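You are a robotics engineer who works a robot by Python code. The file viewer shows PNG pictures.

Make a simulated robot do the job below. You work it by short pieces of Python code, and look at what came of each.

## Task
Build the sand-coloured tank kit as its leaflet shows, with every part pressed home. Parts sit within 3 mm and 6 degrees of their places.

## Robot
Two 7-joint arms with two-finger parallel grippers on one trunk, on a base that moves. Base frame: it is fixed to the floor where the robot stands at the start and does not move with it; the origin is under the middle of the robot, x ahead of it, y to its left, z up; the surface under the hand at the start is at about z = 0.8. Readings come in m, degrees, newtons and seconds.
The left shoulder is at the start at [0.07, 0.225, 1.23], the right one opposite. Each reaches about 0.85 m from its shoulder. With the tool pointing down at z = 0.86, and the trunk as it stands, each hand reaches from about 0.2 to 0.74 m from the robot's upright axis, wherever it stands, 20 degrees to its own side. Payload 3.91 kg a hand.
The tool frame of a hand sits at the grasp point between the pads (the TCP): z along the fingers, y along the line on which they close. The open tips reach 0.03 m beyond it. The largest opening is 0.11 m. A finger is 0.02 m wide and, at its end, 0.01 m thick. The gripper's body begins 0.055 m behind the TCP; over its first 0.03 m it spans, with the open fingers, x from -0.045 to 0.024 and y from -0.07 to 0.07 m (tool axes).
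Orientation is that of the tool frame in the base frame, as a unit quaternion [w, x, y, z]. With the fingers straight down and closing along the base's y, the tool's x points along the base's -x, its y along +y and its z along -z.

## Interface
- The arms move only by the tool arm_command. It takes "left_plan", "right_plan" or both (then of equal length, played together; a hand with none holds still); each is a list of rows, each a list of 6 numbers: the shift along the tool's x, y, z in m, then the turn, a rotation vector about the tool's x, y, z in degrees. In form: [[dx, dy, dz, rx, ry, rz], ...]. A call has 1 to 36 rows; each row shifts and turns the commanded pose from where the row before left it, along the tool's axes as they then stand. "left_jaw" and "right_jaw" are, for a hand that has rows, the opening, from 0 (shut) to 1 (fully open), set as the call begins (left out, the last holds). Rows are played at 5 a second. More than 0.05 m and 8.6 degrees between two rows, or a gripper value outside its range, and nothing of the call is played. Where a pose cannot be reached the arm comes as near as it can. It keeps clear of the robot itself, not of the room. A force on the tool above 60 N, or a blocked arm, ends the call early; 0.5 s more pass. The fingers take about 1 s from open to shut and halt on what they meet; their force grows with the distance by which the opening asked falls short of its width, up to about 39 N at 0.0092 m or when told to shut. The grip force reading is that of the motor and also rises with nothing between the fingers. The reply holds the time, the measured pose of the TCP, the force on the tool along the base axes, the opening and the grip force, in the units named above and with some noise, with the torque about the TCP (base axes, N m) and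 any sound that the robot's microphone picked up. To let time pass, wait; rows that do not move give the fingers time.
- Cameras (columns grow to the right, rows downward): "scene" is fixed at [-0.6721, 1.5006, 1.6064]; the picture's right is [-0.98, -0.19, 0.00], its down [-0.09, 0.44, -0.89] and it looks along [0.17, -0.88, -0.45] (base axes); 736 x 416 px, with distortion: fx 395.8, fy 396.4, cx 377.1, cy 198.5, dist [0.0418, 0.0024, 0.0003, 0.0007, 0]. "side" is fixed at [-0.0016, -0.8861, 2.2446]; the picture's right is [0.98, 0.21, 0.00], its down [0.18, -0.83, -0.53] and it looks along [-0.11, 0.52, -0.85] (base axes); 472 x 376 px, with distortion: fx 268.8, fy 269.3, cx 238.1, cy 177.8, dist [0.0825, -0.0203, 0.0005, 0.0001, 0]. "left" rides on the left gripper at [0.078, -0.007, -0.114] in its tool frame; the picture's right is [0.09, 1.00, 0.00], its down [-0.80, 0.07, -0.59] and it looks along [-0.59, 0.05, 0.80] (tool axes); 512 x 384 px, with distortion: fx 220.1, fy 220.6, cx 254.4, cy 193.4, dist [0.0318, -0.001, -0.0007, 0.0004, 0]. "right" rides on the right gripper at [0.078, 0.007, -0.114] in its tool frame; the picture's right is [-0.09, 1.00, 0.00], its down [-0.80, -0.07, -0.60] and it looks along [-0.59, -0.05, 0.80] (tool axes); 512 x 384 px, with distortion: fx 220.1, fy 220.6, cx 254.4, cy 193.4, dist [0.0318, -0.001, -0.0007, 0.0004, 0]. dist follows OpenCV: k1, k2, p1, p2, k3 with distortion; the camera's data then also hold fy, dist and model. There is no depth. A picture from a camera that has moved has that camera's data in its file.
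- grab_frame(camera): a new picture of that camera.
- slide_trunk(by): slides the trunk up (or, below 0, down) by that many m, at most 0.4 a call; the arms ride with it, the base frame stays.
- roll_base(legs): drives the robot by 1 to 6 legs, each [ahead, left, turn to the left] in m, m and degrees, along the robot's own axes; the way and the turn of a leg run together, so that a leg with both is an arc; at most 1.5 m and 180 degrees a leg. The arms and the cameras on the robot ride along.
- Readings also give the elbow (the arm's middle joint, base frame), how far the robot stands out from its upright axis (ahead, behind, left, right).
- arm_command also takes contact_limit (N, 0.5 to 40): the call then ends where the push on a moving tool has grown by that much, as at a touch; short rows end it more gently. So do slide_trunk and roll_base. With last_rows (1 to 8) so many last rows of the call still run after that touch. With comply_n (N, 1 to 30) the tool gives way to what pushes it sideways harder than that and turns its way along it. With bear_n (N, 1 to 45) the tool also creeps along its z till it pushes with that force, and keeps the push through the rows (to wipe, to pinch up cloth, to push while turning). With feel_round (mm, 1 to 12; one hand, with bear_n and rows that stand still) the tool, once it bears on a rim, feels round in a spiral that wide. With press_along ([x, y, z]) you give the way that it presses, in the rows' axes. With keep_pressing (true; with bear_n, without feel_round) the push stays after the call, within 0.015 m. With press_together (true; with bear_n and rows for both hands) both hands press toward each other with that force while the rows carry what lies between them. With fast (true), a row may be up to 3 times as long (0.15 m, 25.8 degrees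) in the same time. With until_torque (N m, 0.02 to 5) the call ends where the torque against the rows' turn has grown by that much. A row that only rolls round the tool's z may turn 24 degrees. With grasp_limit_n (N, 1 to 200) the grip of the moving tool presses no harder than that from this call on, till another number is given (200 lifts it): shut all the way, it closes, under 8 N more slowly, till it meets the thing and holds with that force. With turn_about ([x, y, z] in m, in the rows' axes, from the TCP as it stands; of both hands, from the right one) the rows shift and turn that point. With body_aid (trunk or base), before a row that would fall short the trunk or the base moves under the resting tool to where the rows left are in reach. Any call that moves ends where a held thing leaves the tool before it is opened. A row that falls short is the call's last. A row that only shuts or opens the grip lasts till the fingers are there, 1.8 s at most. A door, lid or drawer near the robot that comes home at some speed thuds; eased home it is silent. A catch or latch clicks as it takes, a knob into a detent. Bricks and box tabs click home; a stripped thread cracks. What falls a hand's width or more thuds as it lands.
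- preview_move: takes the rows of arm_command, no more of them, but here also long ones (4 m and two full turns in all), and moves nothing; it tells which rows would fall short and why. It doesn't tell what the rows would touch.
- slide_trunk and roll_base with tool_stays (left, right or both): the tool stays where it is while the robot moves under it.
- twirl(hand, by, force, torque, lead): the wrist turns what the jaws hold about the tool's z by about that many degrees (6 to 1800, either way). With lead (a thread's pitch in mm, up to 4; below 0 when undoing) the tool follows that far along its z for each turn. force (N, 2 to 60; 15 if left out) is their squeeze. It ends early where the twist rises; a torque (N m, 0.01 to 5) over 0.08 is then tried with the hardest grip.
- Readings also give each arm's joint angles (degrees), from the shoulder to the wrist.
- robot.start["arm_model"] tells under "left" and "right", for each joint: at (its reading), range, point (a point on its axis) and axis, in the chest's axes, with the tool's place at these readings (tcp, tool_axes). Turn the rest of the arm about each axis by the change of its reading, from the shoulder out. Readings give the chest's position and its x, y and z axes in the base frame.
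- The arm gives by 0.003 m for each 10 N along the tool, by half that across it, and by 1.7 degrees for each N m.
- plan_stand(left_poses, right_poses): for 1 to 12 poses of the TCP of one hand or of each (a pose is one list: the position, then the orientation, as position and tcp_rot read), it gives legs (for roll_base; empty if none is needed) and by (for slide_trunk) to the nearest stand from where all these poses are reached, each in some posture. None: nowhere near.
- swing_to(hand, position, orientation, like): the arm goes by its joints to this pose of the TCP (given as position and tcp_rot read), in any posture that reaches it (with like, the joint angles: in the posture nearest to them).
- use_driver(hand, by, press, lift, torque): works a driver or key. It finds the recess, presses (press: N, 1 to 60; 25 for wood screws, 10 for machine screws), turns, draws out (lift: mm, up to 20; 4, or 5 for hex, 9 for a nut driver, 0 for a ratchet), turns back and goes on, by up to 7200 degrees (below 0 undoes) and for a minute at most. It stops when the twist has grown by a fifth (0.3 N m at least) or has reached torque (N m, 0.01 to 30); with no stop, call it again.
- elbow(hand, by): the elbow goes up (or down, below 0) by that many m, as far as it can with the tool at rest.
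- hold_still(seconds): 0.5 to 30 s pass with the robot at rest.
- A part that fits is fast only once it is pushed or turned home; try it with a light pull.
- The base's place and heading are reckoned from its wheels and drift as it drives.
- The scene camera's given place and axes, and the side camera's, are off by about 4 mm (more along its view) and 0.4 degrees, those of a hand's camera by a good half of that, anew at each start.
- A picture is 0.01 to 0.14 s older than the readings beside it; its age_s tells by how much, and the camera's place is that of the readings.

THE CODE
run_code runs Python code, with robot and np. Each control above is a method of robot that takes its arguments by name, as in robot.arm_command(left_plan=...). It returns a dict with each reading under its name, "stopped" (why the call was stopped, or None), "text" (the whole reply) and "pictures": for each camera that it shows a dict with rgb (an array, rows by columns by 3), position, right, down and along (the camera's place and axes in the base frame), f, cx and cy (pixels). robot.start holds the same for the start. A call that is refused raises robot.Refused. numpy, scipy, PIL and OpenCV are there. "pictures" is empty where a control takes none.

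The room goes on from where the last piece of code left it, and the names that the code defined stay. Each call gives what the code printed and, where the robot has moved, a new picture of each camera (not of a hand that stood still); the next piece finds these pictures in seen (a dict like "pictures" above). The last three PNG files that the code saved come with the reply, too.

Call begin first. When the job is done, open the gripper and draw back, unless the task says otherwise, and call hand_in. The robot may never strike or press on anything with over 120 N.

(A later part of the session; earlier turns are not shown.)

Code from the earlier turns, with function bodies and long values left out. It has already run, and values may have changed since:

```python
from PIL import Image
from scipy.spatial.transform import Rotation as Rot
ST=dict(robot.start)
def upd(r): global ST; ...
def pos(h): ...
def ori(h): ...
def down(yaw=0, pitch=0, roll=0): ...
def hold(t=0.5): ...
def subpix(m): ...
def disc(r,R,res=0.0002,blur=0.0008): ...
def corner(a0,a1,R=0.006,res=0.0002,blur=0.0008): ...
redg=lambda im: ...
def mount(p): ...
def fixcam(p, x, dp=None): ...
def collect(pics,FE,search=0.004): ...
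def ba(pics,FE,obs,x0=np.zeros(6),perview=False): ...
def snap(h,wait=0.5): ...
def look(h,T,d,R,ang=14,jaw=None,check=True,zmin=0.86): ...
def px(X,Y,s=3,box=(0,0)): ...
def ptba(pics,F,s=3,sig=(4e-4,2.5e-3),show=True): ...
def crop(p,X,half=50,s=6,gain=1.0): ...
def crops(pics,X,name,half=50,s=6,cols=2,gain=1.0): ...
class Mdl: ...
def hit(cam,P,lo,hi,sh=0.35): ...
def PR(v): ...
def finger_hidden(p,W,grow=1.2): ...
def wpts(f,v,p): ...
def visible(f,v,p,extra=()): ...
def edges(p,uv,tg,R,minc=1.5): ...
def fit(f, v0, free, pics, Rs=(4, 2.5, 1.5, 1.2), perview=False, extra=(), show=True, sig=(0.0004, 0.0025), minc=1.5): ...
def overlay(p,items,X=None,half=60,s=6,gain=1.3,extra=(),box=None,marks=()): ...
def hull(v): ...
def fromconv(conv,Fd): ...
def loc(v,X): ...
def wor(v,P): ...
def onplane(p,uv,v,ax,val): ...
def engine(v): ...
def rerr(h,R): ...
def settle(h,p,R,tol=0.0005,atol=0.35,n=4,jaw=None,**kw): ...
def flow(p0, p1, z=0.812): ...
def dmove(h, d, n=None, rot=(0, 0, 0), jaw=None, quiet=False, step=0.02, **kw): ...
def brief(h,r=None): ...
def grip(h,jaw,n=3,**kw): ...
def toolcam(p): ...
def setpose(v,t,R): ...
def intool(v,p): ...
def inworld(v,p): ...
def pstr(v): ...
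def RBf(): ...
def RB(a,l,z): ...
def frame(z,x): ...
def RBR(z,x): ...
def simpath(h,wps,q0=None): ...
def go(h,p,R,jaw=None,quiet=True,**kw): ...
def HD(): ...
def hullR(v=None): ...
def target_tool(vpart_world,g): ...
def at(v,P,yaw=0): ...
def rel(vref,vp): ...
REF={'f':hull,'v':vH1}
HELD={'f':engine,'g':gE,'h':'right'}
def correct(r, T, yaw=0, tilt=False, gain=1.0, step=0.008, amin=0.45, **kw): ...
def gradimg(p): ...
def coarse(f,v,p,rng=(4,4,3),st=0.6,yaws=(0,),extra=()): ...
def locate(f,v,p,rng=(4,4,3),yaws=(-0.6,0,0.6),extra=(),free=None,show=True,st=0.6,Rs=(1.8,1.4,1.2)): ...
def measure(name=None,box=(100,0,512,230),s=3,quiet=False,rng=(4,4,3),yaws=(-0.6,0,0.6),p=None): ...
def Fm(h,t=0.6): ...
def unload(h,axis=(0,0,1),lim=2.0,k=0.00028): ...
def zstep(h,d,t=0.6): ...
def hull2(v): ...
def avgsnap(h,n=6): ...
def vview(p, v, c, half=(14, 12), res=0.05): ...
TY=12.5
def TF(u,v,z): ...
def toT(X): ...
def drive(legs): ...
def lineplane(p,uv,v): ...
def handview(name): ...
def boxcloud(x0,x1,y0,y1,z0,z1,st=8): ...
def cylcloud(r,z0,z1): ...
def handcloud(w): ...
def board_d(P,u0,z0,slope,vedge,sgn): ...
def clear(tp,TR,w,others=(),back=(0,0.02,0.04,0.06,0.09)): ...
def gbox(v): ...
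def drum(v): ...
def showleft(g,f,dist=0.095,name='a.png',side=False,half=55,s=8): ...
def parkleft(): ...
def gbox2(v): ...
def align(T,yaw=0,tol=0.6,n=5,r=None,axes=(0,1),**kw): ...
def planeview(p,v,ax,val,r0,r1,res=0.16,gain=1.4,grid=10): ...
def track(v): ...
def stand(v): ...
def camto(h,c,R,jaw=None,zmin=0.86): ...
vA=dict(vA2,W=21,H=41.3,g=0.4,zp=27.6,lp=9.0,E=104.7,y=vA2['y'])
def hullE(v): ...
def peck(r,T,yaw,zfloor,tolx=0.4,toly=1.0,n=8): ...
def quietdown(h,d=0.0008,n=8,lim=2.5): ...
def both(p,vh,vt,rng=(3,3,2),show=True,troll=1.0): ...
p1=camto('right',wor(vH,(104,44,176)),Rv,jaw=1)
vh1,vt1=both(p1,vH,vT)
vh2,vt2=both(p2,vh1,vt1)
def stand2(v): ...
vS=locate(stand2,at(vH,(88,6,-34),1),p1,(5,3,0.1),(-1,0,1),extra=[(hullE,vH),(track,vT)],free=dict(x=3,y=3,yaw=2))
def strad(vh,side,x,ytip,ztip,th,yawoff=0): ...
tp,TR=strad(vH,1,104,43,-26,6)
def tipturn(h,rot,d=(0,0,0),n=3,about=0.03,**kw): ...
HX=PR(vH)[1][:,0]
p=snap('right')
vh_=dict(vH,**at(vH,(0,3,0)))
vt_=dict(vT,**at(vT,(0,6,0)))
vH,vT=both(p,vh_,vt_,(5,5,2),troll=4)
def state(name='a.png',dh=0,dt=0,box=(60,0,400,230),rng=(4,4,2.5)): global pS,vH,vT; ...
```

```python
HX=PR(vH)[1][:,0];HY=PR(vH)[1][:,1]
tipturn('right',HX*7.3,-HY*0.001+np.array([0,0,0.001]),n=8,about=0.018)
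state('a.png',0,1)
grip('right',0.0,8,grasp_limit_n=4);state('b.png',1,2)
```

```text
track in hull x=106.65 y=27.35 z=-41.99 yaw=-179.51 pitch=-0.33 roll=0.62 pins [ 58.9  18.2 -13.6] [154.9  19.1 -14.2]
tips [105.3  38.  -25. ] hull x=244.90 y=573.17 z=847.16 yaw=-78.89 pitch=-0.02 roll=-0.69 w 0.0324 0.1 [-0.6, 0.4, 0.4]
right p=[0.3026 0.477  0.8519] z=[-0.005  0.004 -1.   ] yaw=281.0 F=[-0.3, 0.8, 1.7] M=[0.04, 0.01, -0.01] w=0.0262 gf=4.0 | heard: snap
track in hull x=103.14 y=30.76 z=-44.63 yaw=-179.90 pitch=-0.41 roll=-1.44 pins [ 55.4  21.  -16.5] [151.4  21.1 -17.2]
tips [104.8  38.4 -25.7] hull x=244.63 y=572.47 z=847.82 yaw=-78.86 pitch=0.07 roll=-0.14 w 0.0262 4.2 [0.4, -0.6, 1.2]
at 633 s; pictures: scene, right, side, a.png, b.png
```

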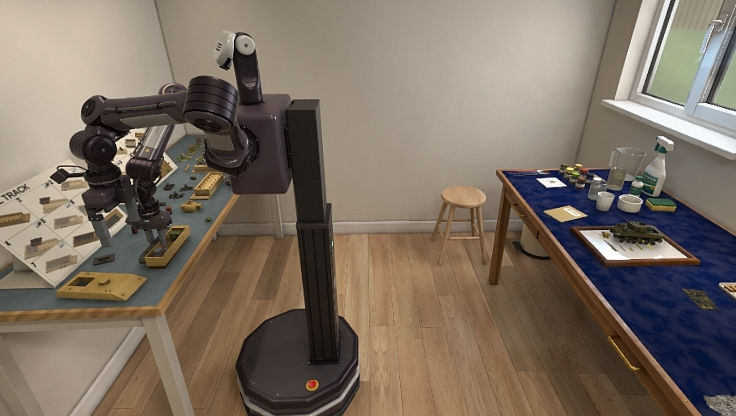

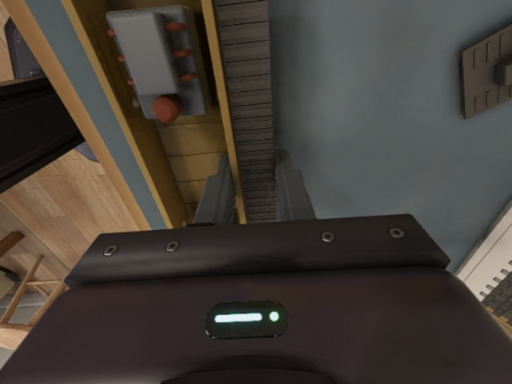

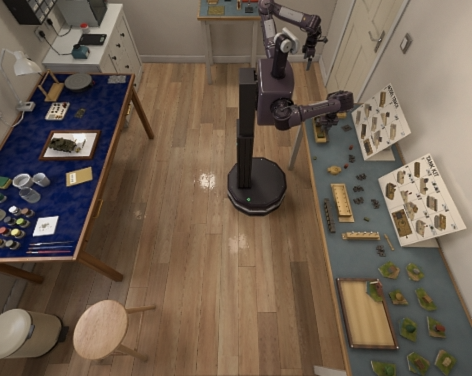

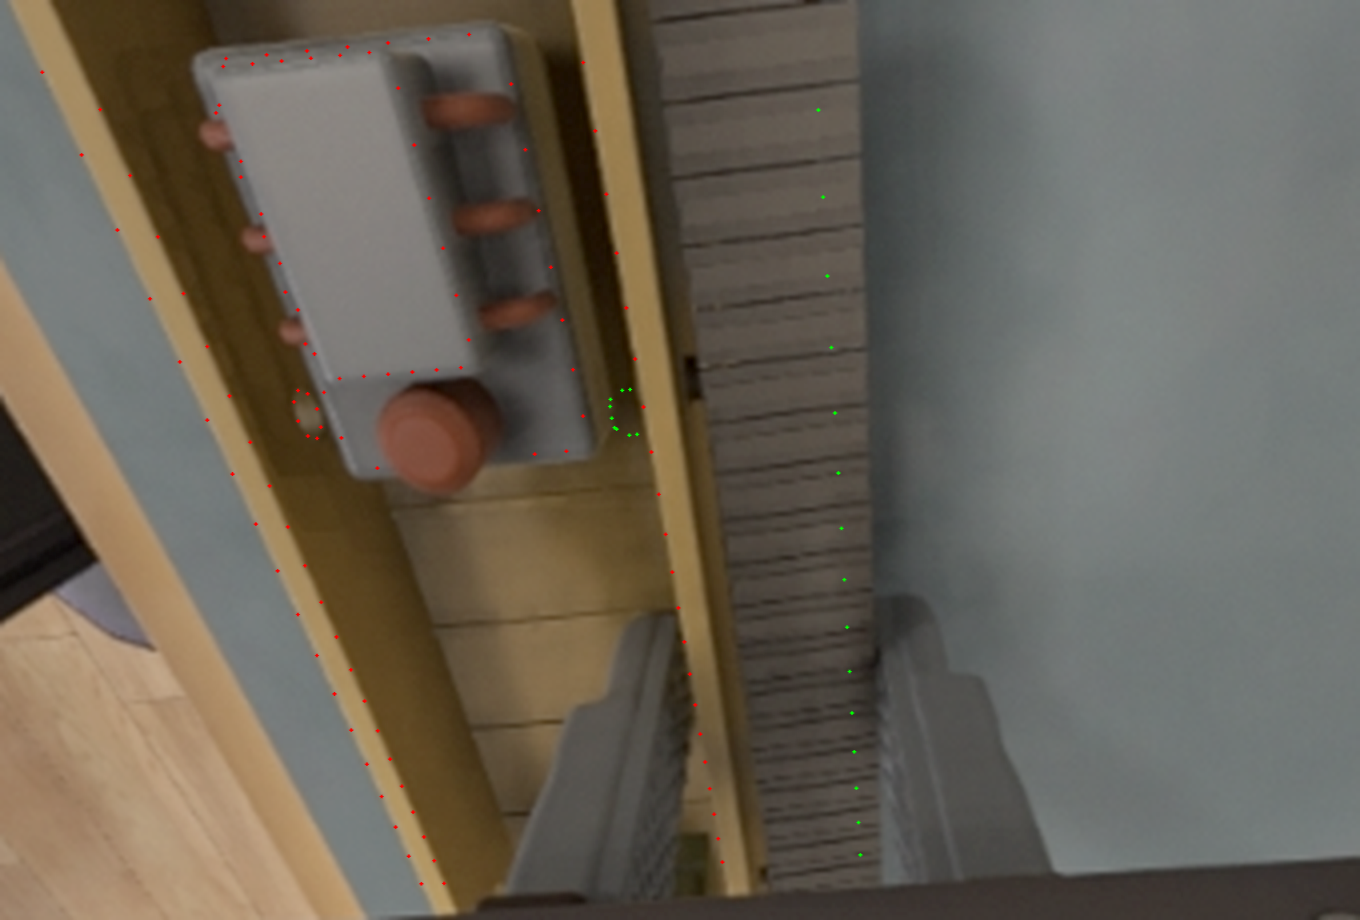

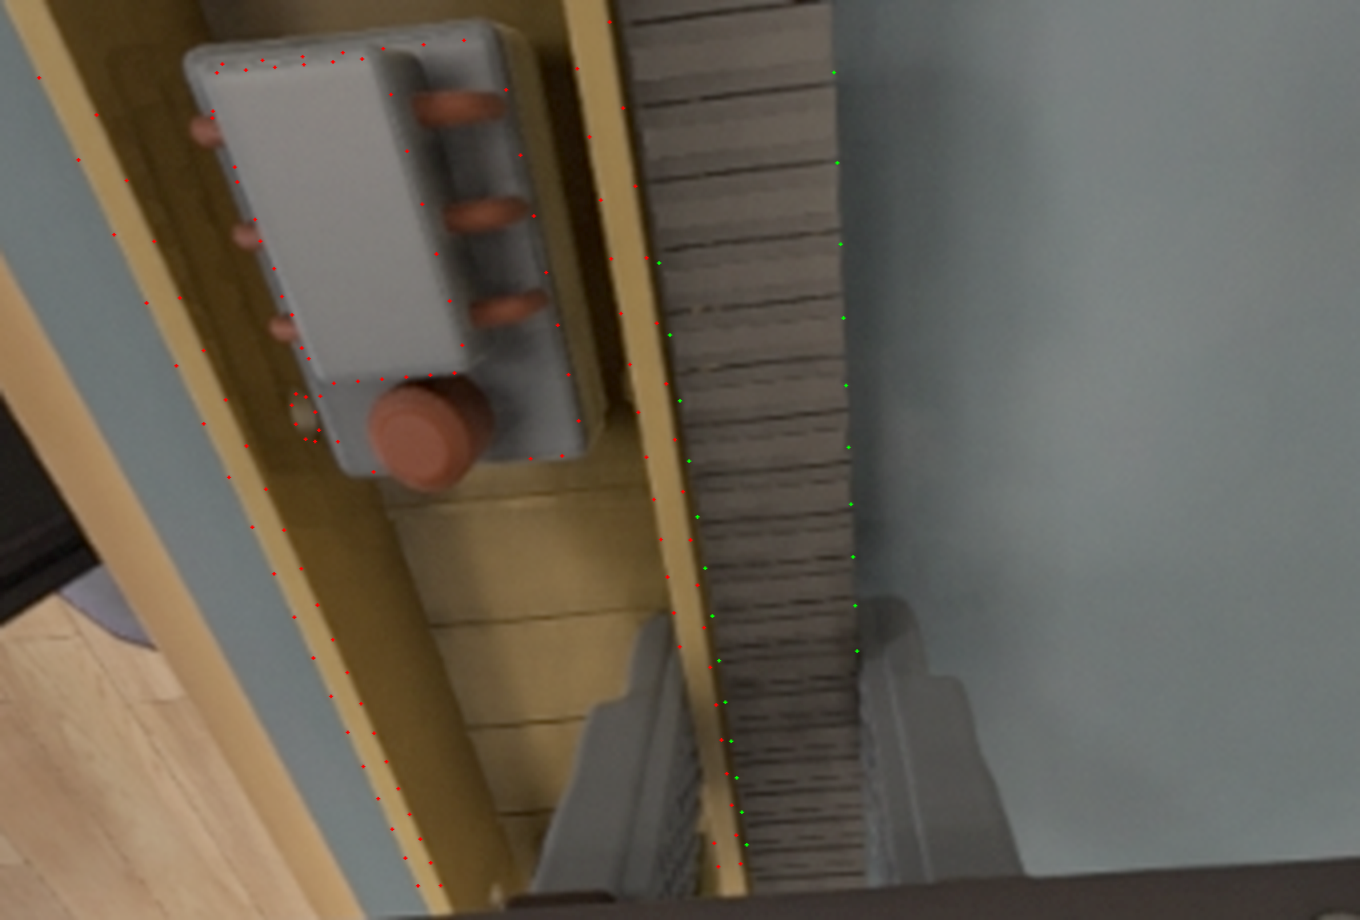

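```python
_upd=upd
HEARD=[]
def upd(r):
    for l in r.get('text','').split('\n'):
        if l.startswith('heard'): HEARD.append((r.get('time_s'),l));print('   >>',l)
    return _upd(r)
grip('right',0.0,5,grasp_limit_n=20)
grip('right',0.038/0.11,5)
dmove('right',(0,0,0.035),10,quiet=True);dmove('right',(0,0,0.05),3,quiet=True)
Rv=down(vH['yaw']+270,-8)
go('right',wor(vH,(104,-10,110)),Rv,jaw=1)
p1=camto('right',wor(vH,(104,25,180)),Rv)
vT=dict(vT,**at(vH,(104,29.5,-44.5),180))
vH,vT=both(p1,vH,vT,(4,4,2))
Image.fromarray(overlay(p1,[(hullE,vH),(track,vT)],box=(60,0,460,170),s=4)).save('a.png')
```

```text
right p=[0.3025 0.4769 0.8519] z=[-0.006  0.002 -1.   ] yaw=281.0 F=[-0.4, -0.1, -0.7] M=[0.02, 0.01, 0.0] w=0.0258 gf=18.2
right p=[0.3027 0.4768 0.8518] z=[ 0.003  0.003 -1.   ] yaw=281.1 F=[0.8, 1.2, 0.1] M=[0.03, -0.01, 0.02] w=0.0377 gf=0.0
n 263 med px 0.10 x=243.20(0.05) y=573.41(0.09) z=847.25(0.17) yaw=-78.73(0.02) pitch=0.03(0.09) roll=0.21(0.12)
n 77 med px 0.13 x=292.92(0.26) y=477.47(0.11) z=803.59(0.14) yaw=101.23(0.04) pitch=-0.25(0.23) roll=-0.25(0.38)
track in hull x=103.82 y=29.84 z=-43.72 yaw=179.96 pitch=-0.22 roll=-0.04 pins [ 55.9  20.9 -15.5] [151.9  20.8 -15.9]
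at 646 s; pictures: scene, right, side, a.png
```

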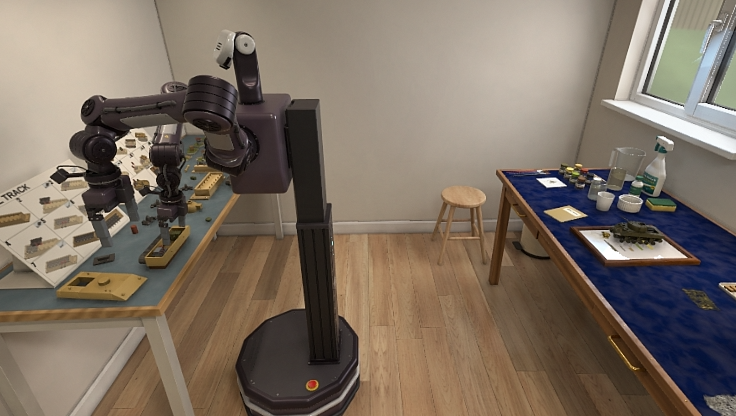

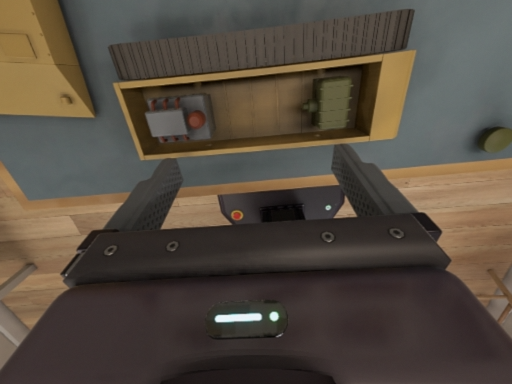

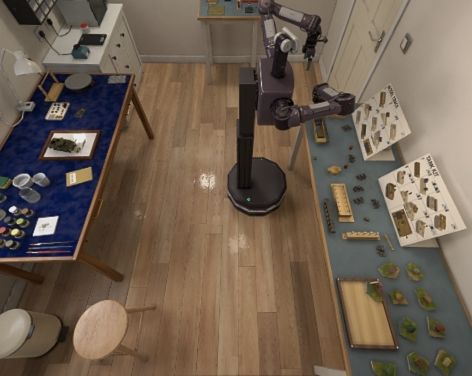

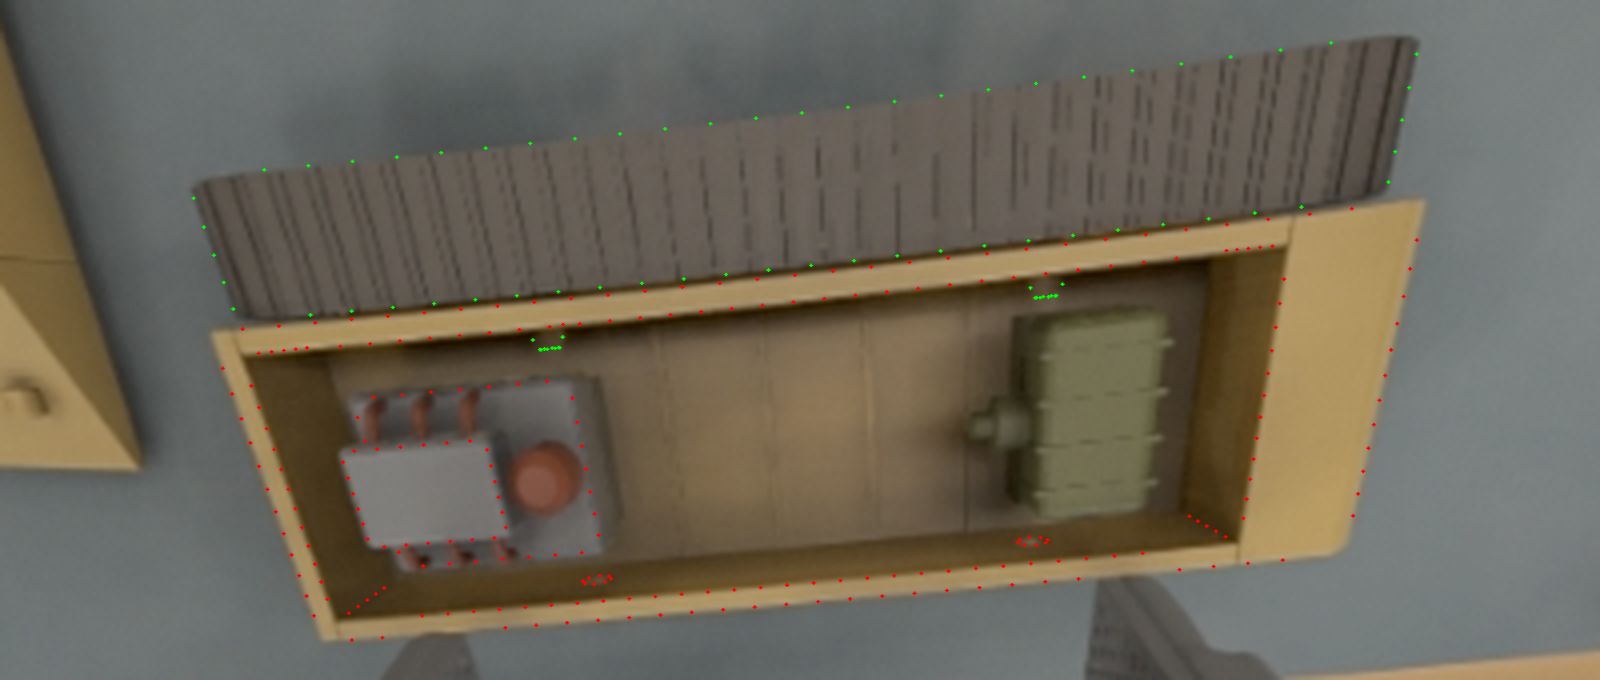

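```python
vTA=dict(vT)
go('right',RB(0.38,-0.1,1.02),down(HD()+200))
drive([[-0.02,-0.47,0]])
cB_=np.array([0.362,-0.17,0.801])
vB_=dict(vA,x=363,y=-171,z=801,yaw=-77.5,pitch=0,roll=0)
Rv=down(TY+180,-8)
pb1=camto('right',wor(vB_,(0,15,230)),Rv,jaw=1)
v=coarse(track,vB_,pb1,(25,20,0.1),1.0,(-3,-1.5,0,1.5,3))
vB_=locate(track,v,pb1,(2,2,1.5),free=dict(x=3,y=3,z=1,yaw=1));print(toT(wor(vB_,(0,0,0))))
Image.fromarray(overlay(pb1,[(track,vB_)],box=(0,0,512,220),s=3)).save('a.png')
```

```text
[-0.0359, -0.1225, 12.0] [-0.0616 -0.1118  0.    ] None
n 142 med px 0.45 x=365.96(0.04) y=-158.57(0.07) z=801.55(0.16) yaw=-78.08(0.04)
[ 0.323  -0.234   0.8015]
at 653 s; pictures: scene, right, left, side, a.png
```

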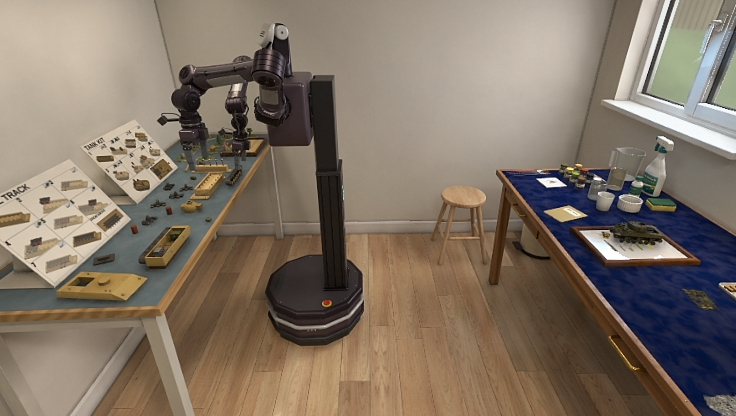

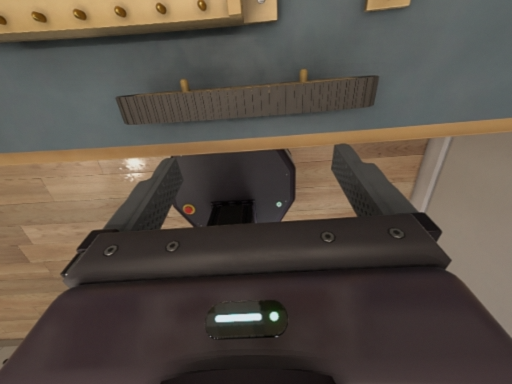

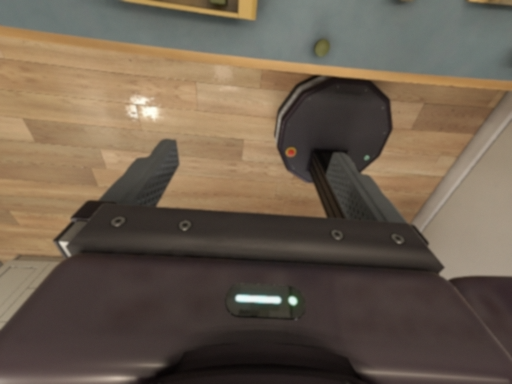

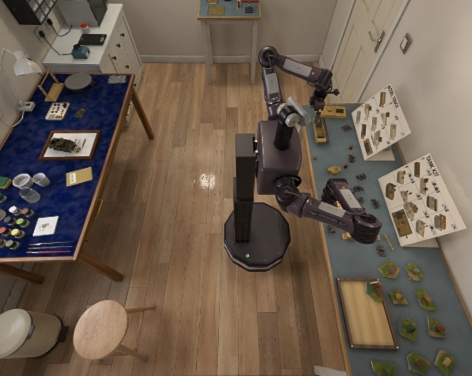

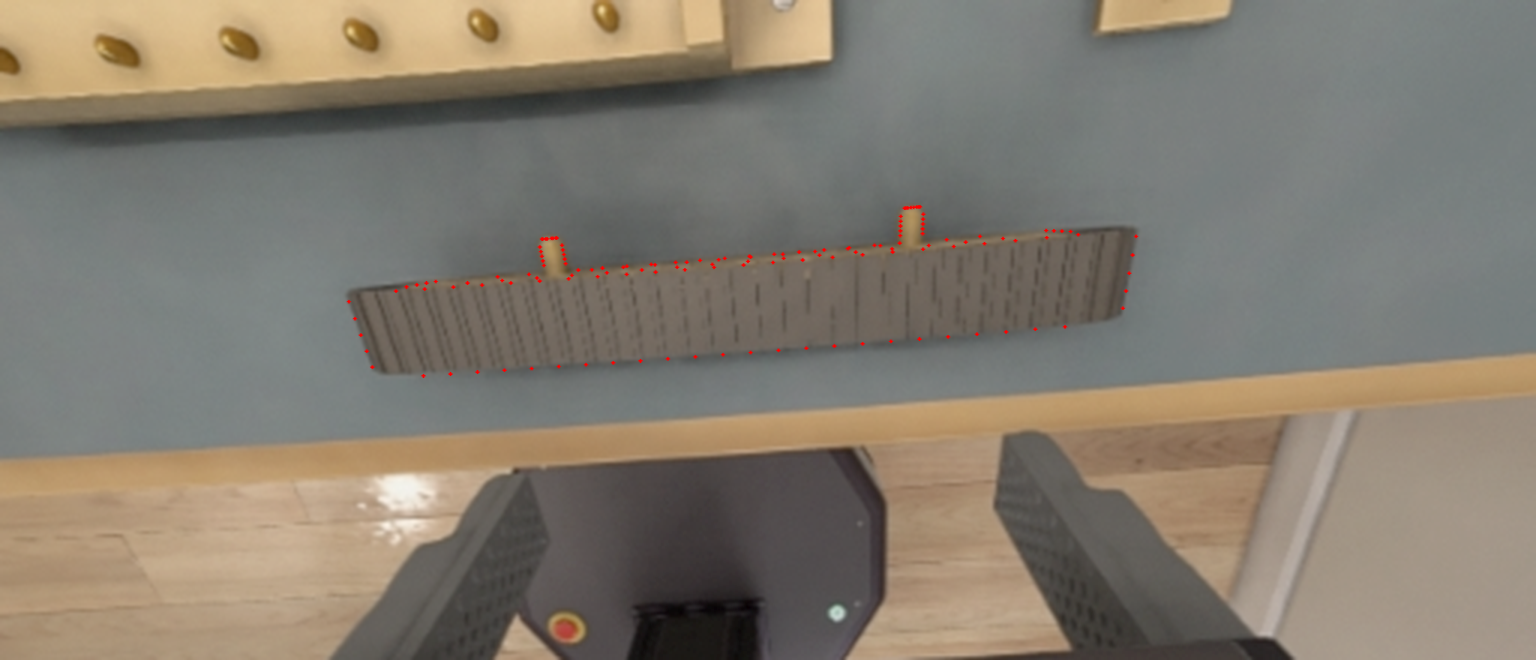

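```python
Rg=down(vB_['yaw'])
go('right',wor(vB_,(0,-10.5,140)),Rg,jaw=0.04/0.11)
go('right',wor(vB_,(0,-10.5,88)),Rg,step=0.01)
p=snap('right');v=locate(track,vB_,p,(4,4,1.5),(-1,-0.5,0,0.5,1),free=dict(x=3,y=3,z=1,yaw=1));print(pstr(intool(v,p)))
c=wor(v,(0,-10.5,0));c[2]=0.801+0.024+0.030
go('right',c,down(v['yaw']),contact_limit=4,step=0.005)
p0=snap('right');v0=locate(track,v,p0,(3,3,1.5),(-0.5,0,0.5),free=dict(x=3,y=3,z=1,yaw=1));print(pstr(intool(v0,p0)))
grip('right',0.0,8,grasp_limit_n=12)
p=snap('right');v=locate(track,v0,p,(3,3,1),(-1,-0.5,0,0.5,1),free=dict(x=3,y=3,z=1,yaw=1,roll=1));gT=intool(v,p);print(pstr(gT));zpick=pos('right')[2]
dmove('right',(0,0,0.02),8,quiet=True);dmove('right',(0,0,0.12),5,quiet=True)
p=snap('right');gT,_=fit(track,gT,dict(x=1,y=1,z=0.5,yaw=0.5,pitch=0.3,roll=1),[toolcam(p)],(2,1.5,1.2))
drive([[0.01,0.47,0.3]])
```

```text
n 91 med px 0.14 x=365.10(0.05) y=-159.11(0.09) z=798.80(0.25) yaw=-78.26(0.05)
x=-0.45 y=11.60 z=90.41 yaw=179.85 pitch=0.12 roll=179.94
n 73 med px 0.18 x=365.09(0.06) y=-159.62(0.08) z=798.47(0.22) yaw=-78.23(0.07)
x=-0.18 y=9.12 z=55.13 yaw=-179.65 pitch=0.04 roll=179.96
right p=[ 0.356  -0.1614  0.8539] z=[-0.007  0.001 -1.   ] yaw=282.2 F=[0.5, 0.3, 0.5] M=[0.02, 0.02, -0.02] w=0.0205 gf=10.4
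n 46 med px 0.14 x=365.99(0.34) y=-159.74(0.12) z=798.85(0.47) yaw=-77.87(0.09) roll=-0.41(0.52)
x=-0.60 y=10.53 z=54.97 yaw=180.00 pitch=0.13 roll=-179.98
n 45 med px 0.20 x=-0.29(0.18) y=9.99(0.32) z=54.18(0.36) yaw=180.00(0.09) pitch=-0.09(0.27) roll=-180.64(0.48)
[-0.1259, 0.3531, 10.8] [-0.0465  0.372   0.    ] None
at 673 s; pictures: scene, right, left, side
```

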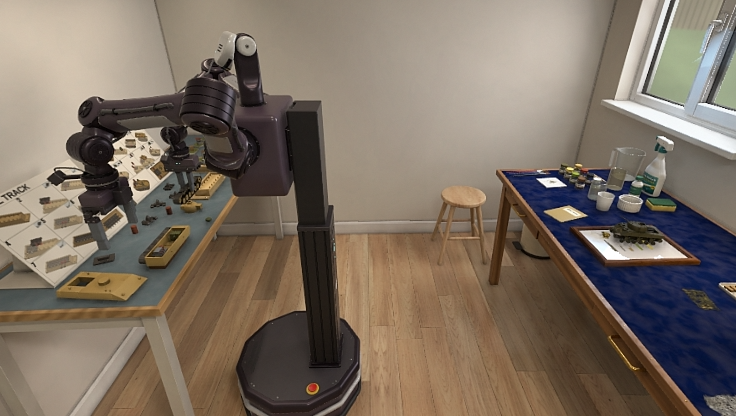

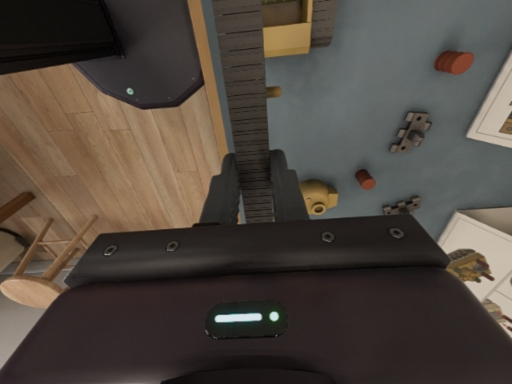

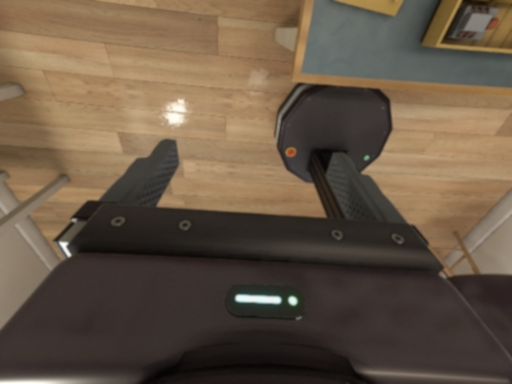

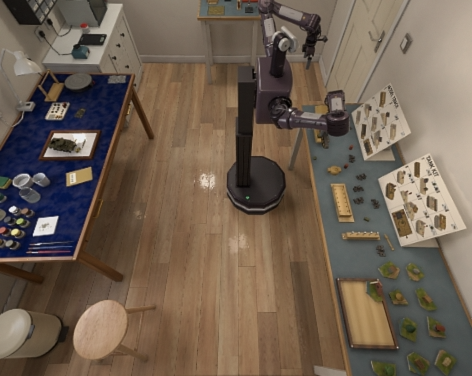

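```python
def sub(m,f,vloc):
    # add the edges and solids of another model, turned by a multiple of 180 degrees
    s=f(vloc);t,R=PR(vloc);t=t*1e3
    for P_,T_ in zip(s.P,s.T): m.P.append(P_@R.T+t);m.T.append(T_@R.T)
    for a,b,r,n,r2 in s.cy: m.cy.append((R@a+t,R@b+t,r,n,r2))
    for lo,hi in s.occ:
        a=R@lo+t;b=R@hi+t;m.occ.append((np.minimum(a,b),np.maximum(a,b)))
def trackside(m,s):
    for y in(30.3,51.2): m.seg((13,s*y,-2.4),(195,s*y,-2.4),20,0.03)
    m.cyl((12.5,s*30.3,-15.6),(12.5,s*51.2,-15.6),13.2,4);m.cyl((195.5,s*30.3,-15.6),(195.5,s*51.2,-15.6),13.2,4)
    lo,hi=sorted((s*30.3,s*51.2));m.block(12,196,lo,hi,-30,-2.4);m.block(1,207,lo,hi,-21,-10);m.block(38,170,lo,hi,-44,-20)
def hullT1(v):
    m=hullE(v);trackside(m,1);return m
HELD.update(f=track,g=gT,h='right');vH=dict(vH,pitch=0,roll=0,z=847)
tp,TR=target_tool(at(vH,(104,-47,40),0),dict(gT,roll=180,pitch=0))
go('right',[tp[0],tp[1],0.99],TR);go('right',tp,TR)
p=snap('right')
v=coarse(hullT1,vH,p,(16,16,0.1),0.9,(-2,-1,0,1,2),extra=[(track,inworld(gT,p))])
REF.update(f=hullT1,v=v,z=847)
r=measure('a.png',box=(100,0,512,230),p=p)
```

```text
n 219 med px 0.13 x=244.53(0.08) y=565.79(0.06) z=846.57(0.26) yaw=-79.07(0.04) pitch=0.09(0.09) roll=0.06(0.11)
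  part in ref: x=96.56 y=-46.01 z=42.48 yaw=0.25 pitch=-0.23 roll=-0.55 F [-0.3, -0.2, -0.3]
at 676 s; pictures: scene, right, side, a.png
```

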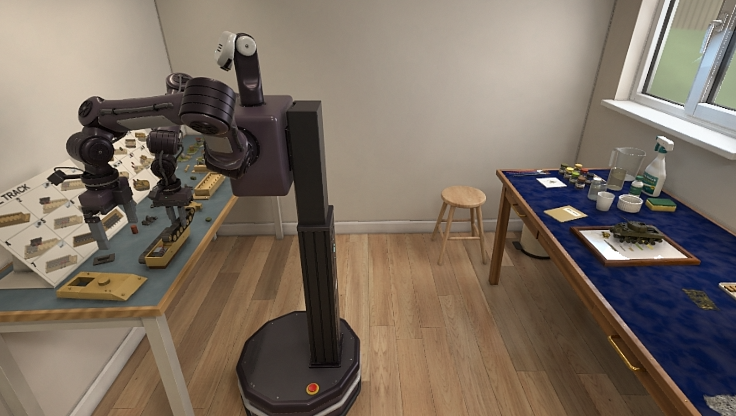

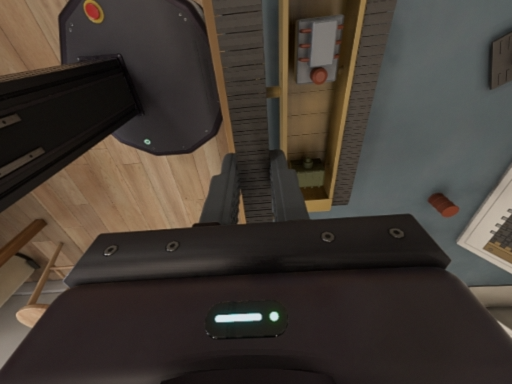

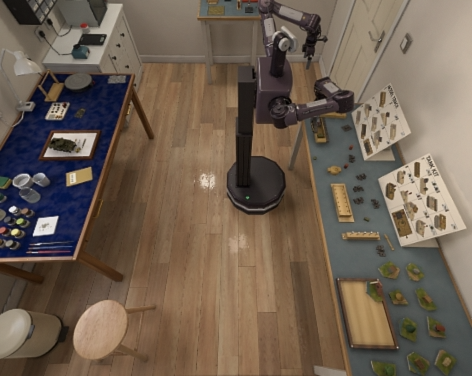

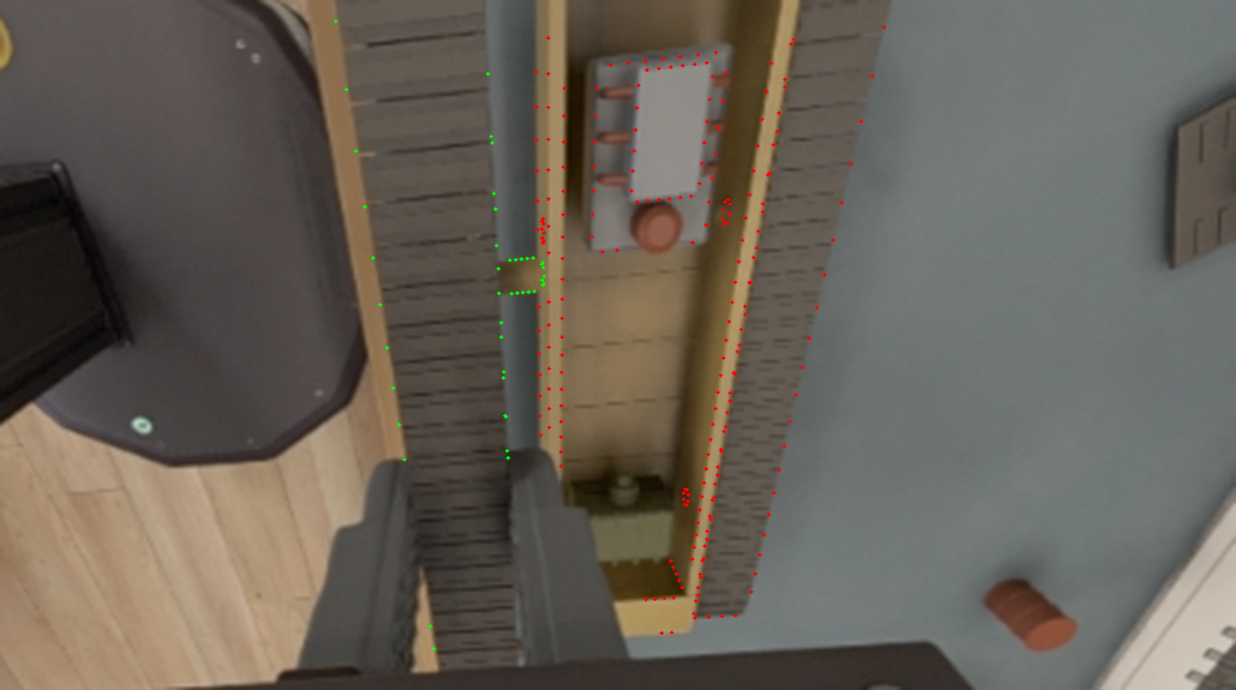

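```python
print('table edge in hull',onplane(p,px(333,0,3,(100,0)),REF['v'],2,-47),onplane(p,px(310,0,3,(100,0)),REF['v'],2,-47))
correct(r,(104,-47,5),0);r=measure(quiet=True)
correct(r,(104,-46.5,-25),0,contact_limit=3);r=measure(quiet=True)
correct(r,(104,-46,-42),0,contact_limit=3,step=0.003);r=measure(quiet=True)
quietdown('right',n=10);r=measure(quiet=True);print(pos('right'),zpick)
r=peck(r,(104,-46),0,r['z'])
r=measure('a.png',box=(100,0,512,230))
```

```text
table edge in hull [ -1.6056 -85.4593 -47.    ] [ -2.1001 -92.0043 -47.    ]
  part in ref: x=106.01 y=-50.11 z=3.40 yaw=0.30 pitch=-0.13 roll=-0.46 F [-0.1, 0.2, -1.0]
  part in ref: x=103.91 y=-45.57 z=-24.86 yaw=0.30 pitch=-0.09 roll=-0.57 F [1.1, -0.9, -0.7]
  part in ref: x=102.78 y=-46.21 z=-42.42 yaw=0.36 pitch=-0.05 roll=-0.48 F [-0.5, -0.1, -0.2]
  part in ref: x=104.63 y=-45.03 z=-46.98 yaw=0.36 pitch=-0.05 roll=-0.48 F [-0.4, 0.6, -0.2]
[0.21   0.4537 0.8552] 0.8539
  part in ref: x=103.87 y=-46.68 z=-46.93 yaw=0.40 pitch=-0.01 roll=-0.45 F [-0.6, -0.3, -1.2]
n 136 med px 0.13 x=245.81(0.09) y=567.23(0.06) z=846.97(0.17) yaw=-79.11(0.08) pitch=-0.11(0.13) roll=0.06(0.08)
  part in ref: x=103.89 y=-46.67 z=-46.95 yaw=0.39 pitch=-0.03 roll=-0.42 F [0.4, 0.1, -0.3]
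at 688 s; pictures: scene, right, side, a.png
```

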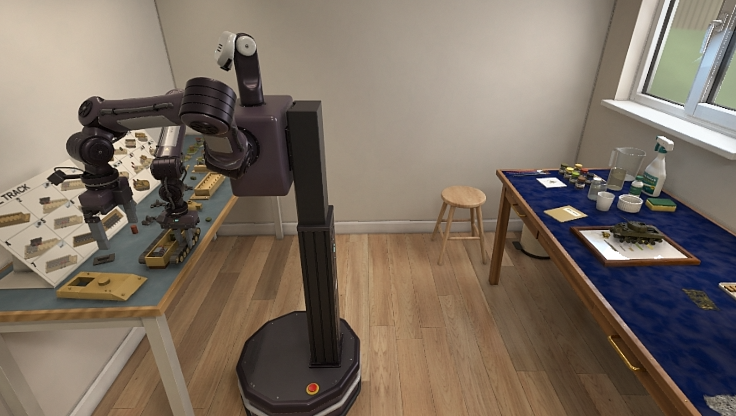

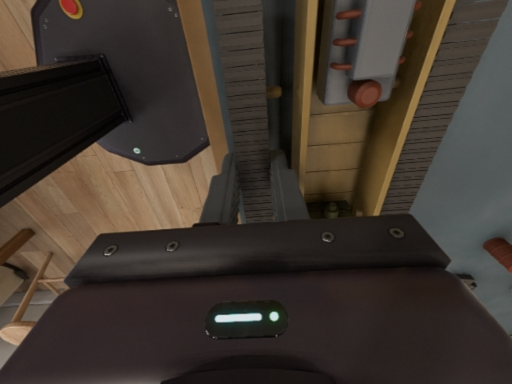

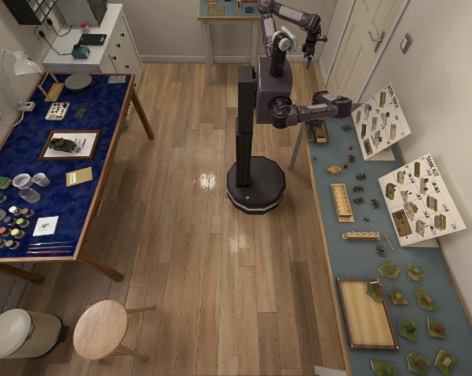

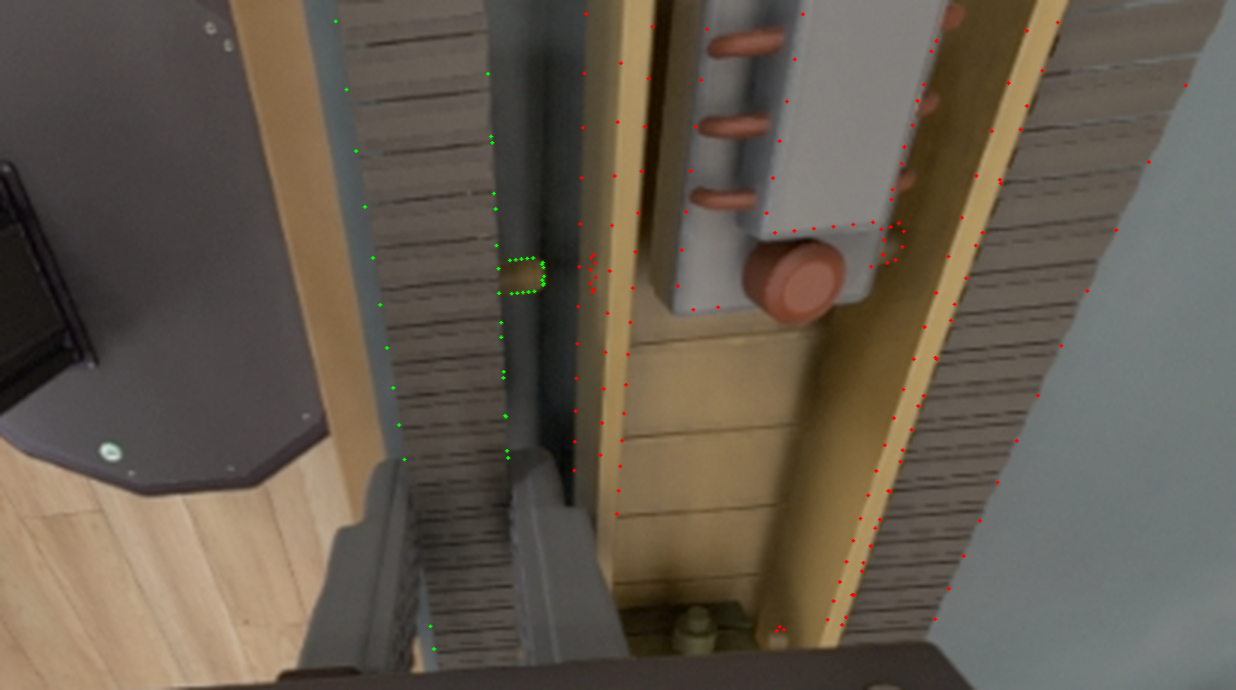

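```python
grip('right',0.028/0.11,5)
dmove('right',(0,0,0.03),10,quiet=True);dmove('right',(0,0,0.02),3,quiet=True)
vH=dict(REF['v'],pitch=0,roll=0);vT=dict(vA,**at(vH,(103.9,-46.7,-47),0.4))
def both(p,vh,vt,rng=(3,3,2),show=True,troll=1.0):
    vh=locate(hullT1,dict(vh,pitch=0,roll=0),p,rng,extra=[(track,vt)],show=show,free=dict(x=3,y=3,z=2,yaw=1,pitch=0.2,roll=troll if troll>1 else 0.2))
    vt=locate(track,vt,p,rng,extra=[(hullT1,vh)],show=show,free=dict(x=3,y=3,z=2,yaw=1,pitch=0.5,roll=troll))
    print('track in hull',pstr(rel(vh,vt)),'pins',loc(vh,wor(vt,(48,9,28))).round(1),loc(vh,wor(vt,(-48,9,28))).round(1))
    return vh,vt
tp,TR=strad(vH,-1,104,-(-45.3),-26,7.5);print(loc(vH,tp+TR[:,2]*0.03),PR(vH)[1].T@TR[:,2])
go('right',tp-TR[:,2]*0.05,TR,jaw=0.056/0.11)
go('right',tp-TR[:,2]*0.035,TR,step=0.005)
p=snap('right');vH,vT=both(p,vH,vT,(4,4,2));print(loc(vH,p['tp']+p['tR'][:,2]*0.065))
Image.fromarray(overlay(p,[(hullT1,vH),(track,vT)],box=(130,0,470,230),s=4)).save('a.png')
```

```text
right p=[0.2094 0.4559 0.8545] z=[ 0.005 -0.004 -1.   ] yaw=281.2 F=[-1.1, -0.6, 0.4] M=[0.0, 0.0, -0.05] w=0.0281 gf=0.0
[104.  -45.3 -26. ] [ 0.      0.1305 -0.9914]
n 186 med px 0.14 x=245.33(0.09) y=567.21(0.08) z=846.81(0.20) yaw=-79.14(0.05) pitch=0.07(0.12) roll=0.08(0.09)
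n 88 med px 0.28 x=220.47(0.42) y=456.36(0.32) z=798.70(0.54) yaw=-78.70(0.07) pitch=0.00(0.38) roll=-0.23(0.59)
track in hull x=104.24 y=-45.37 z=-47.93 yaw=0.44 pitch=-0.07 roll=-0.30 pins [152.1 -35.9 -19.9] [ 56.1 -36.6 -20. ]
[105.6298 -45.3799 -25.5639]
at 695 s; pictures: scene, right, side, a.png
```

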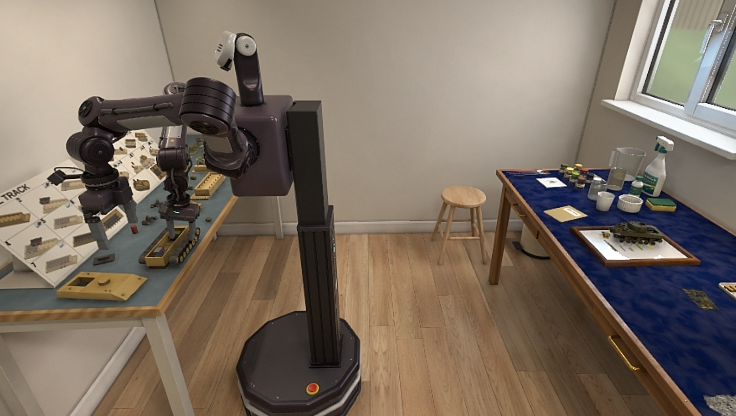

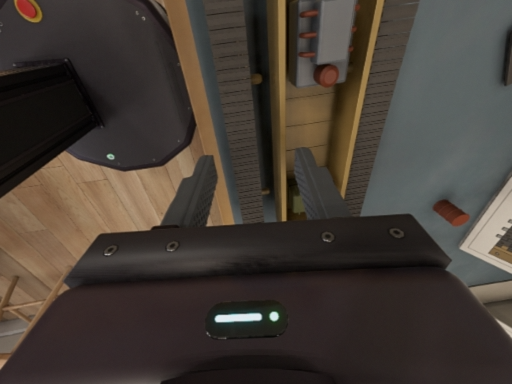

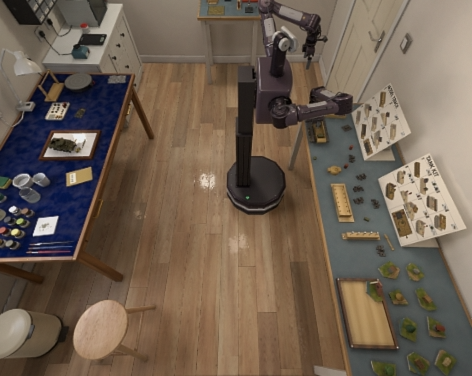

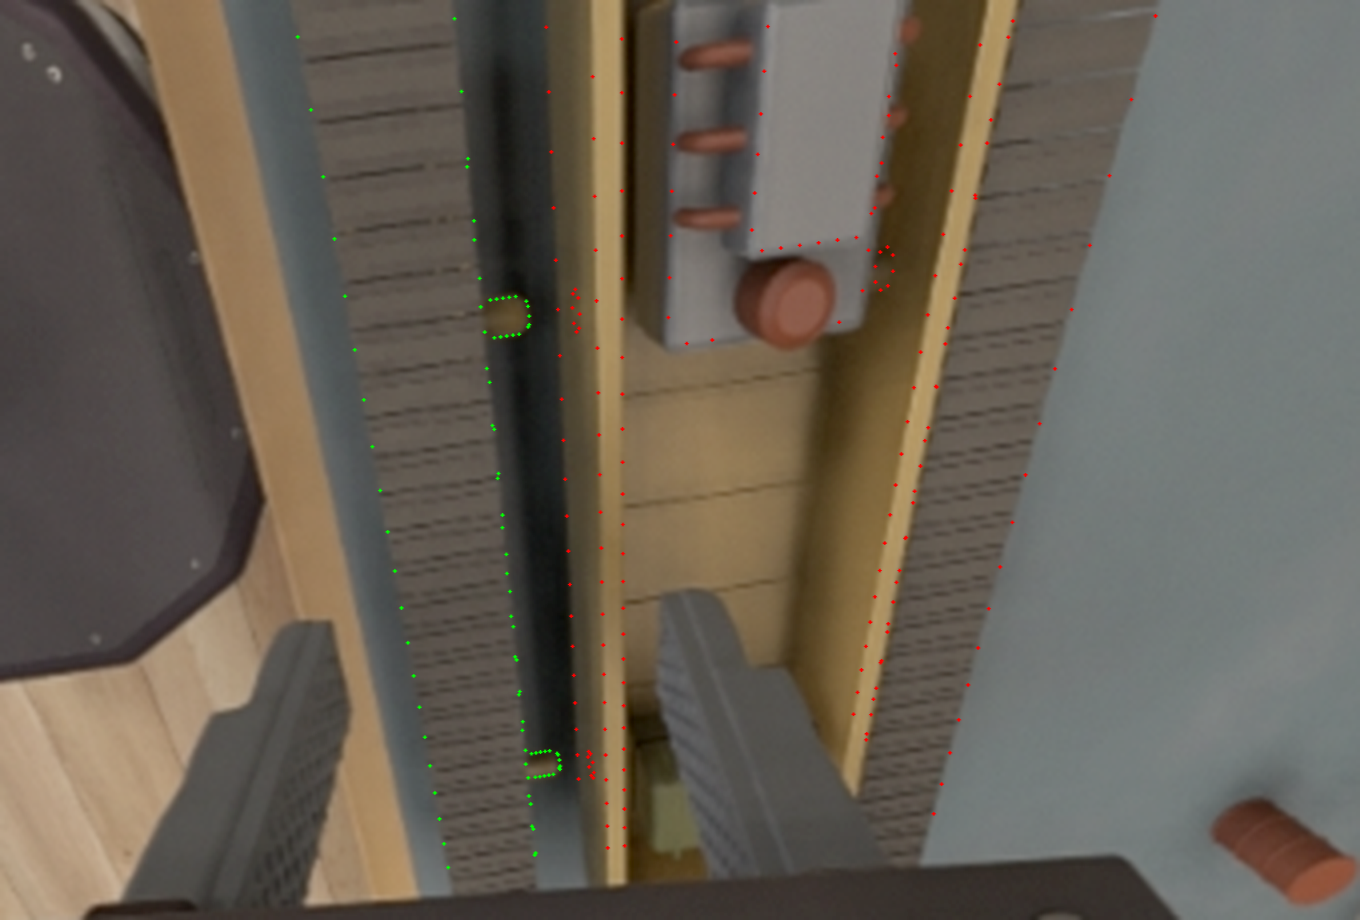

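```python
tp,TR=strad(vH,-1,104,44.3,-26,7.5)
go('right',tp,TR,contact_limit=3,step=0.004)
BX=(130,0,470,230)
state(None)
HX=PR(vH)[1][:,0];HY=PR(vH)[1][:,1]
def tipy(): return loc(vH,pS['tp']+pS['tR'][:,2]*0.03)[1]
grip('right',0.052/0.11,5,grasp_limit_n=3,quiet=True);grip('right',0.048/0.11,5,quiet=True)
dmove('right',HY*(-41.3-tipy())*1e-3,5,quiet=True)
grip('right',0.0445/0.11,5,quiet=True);grip('right',0.041/0.11,5,quiet=True)
state('a.png',0,4.5,BX)
```

```text
track in hull x=104.27 y=-45.04 z=-47.74 yaw=0.59 pitch=-0.16 roll=0.09 pins [152.1 -35.6 -19.6] [ 56.1 -36.6 -19.9]
tips [102.2 -45.2 -25.3] hull x=245.51 y=566.98 z=848.27 yaw=-79.17 pitch=0.02 roll=0.12 w 0.0561 0.1 [0.2, -0.7, -0.3]
track in hull x=103.61 y=-36.56 z=-46.32 yaw=0.23 pitch=0.08 roll=2.61 pins [151.6 -28.6 -18. ] [ 55.6 -29.  -17.9]
tips [103.4 -40.6 -25.7] hull x=245.59 y=566.39 z=846.58 yaw=-79.10 pitch=-0.03 roll=0.11 w 0.0387 0.1 [0.6, -0.2, -0.6]
at 707 s; pictures: scene, right, side, a.png
```

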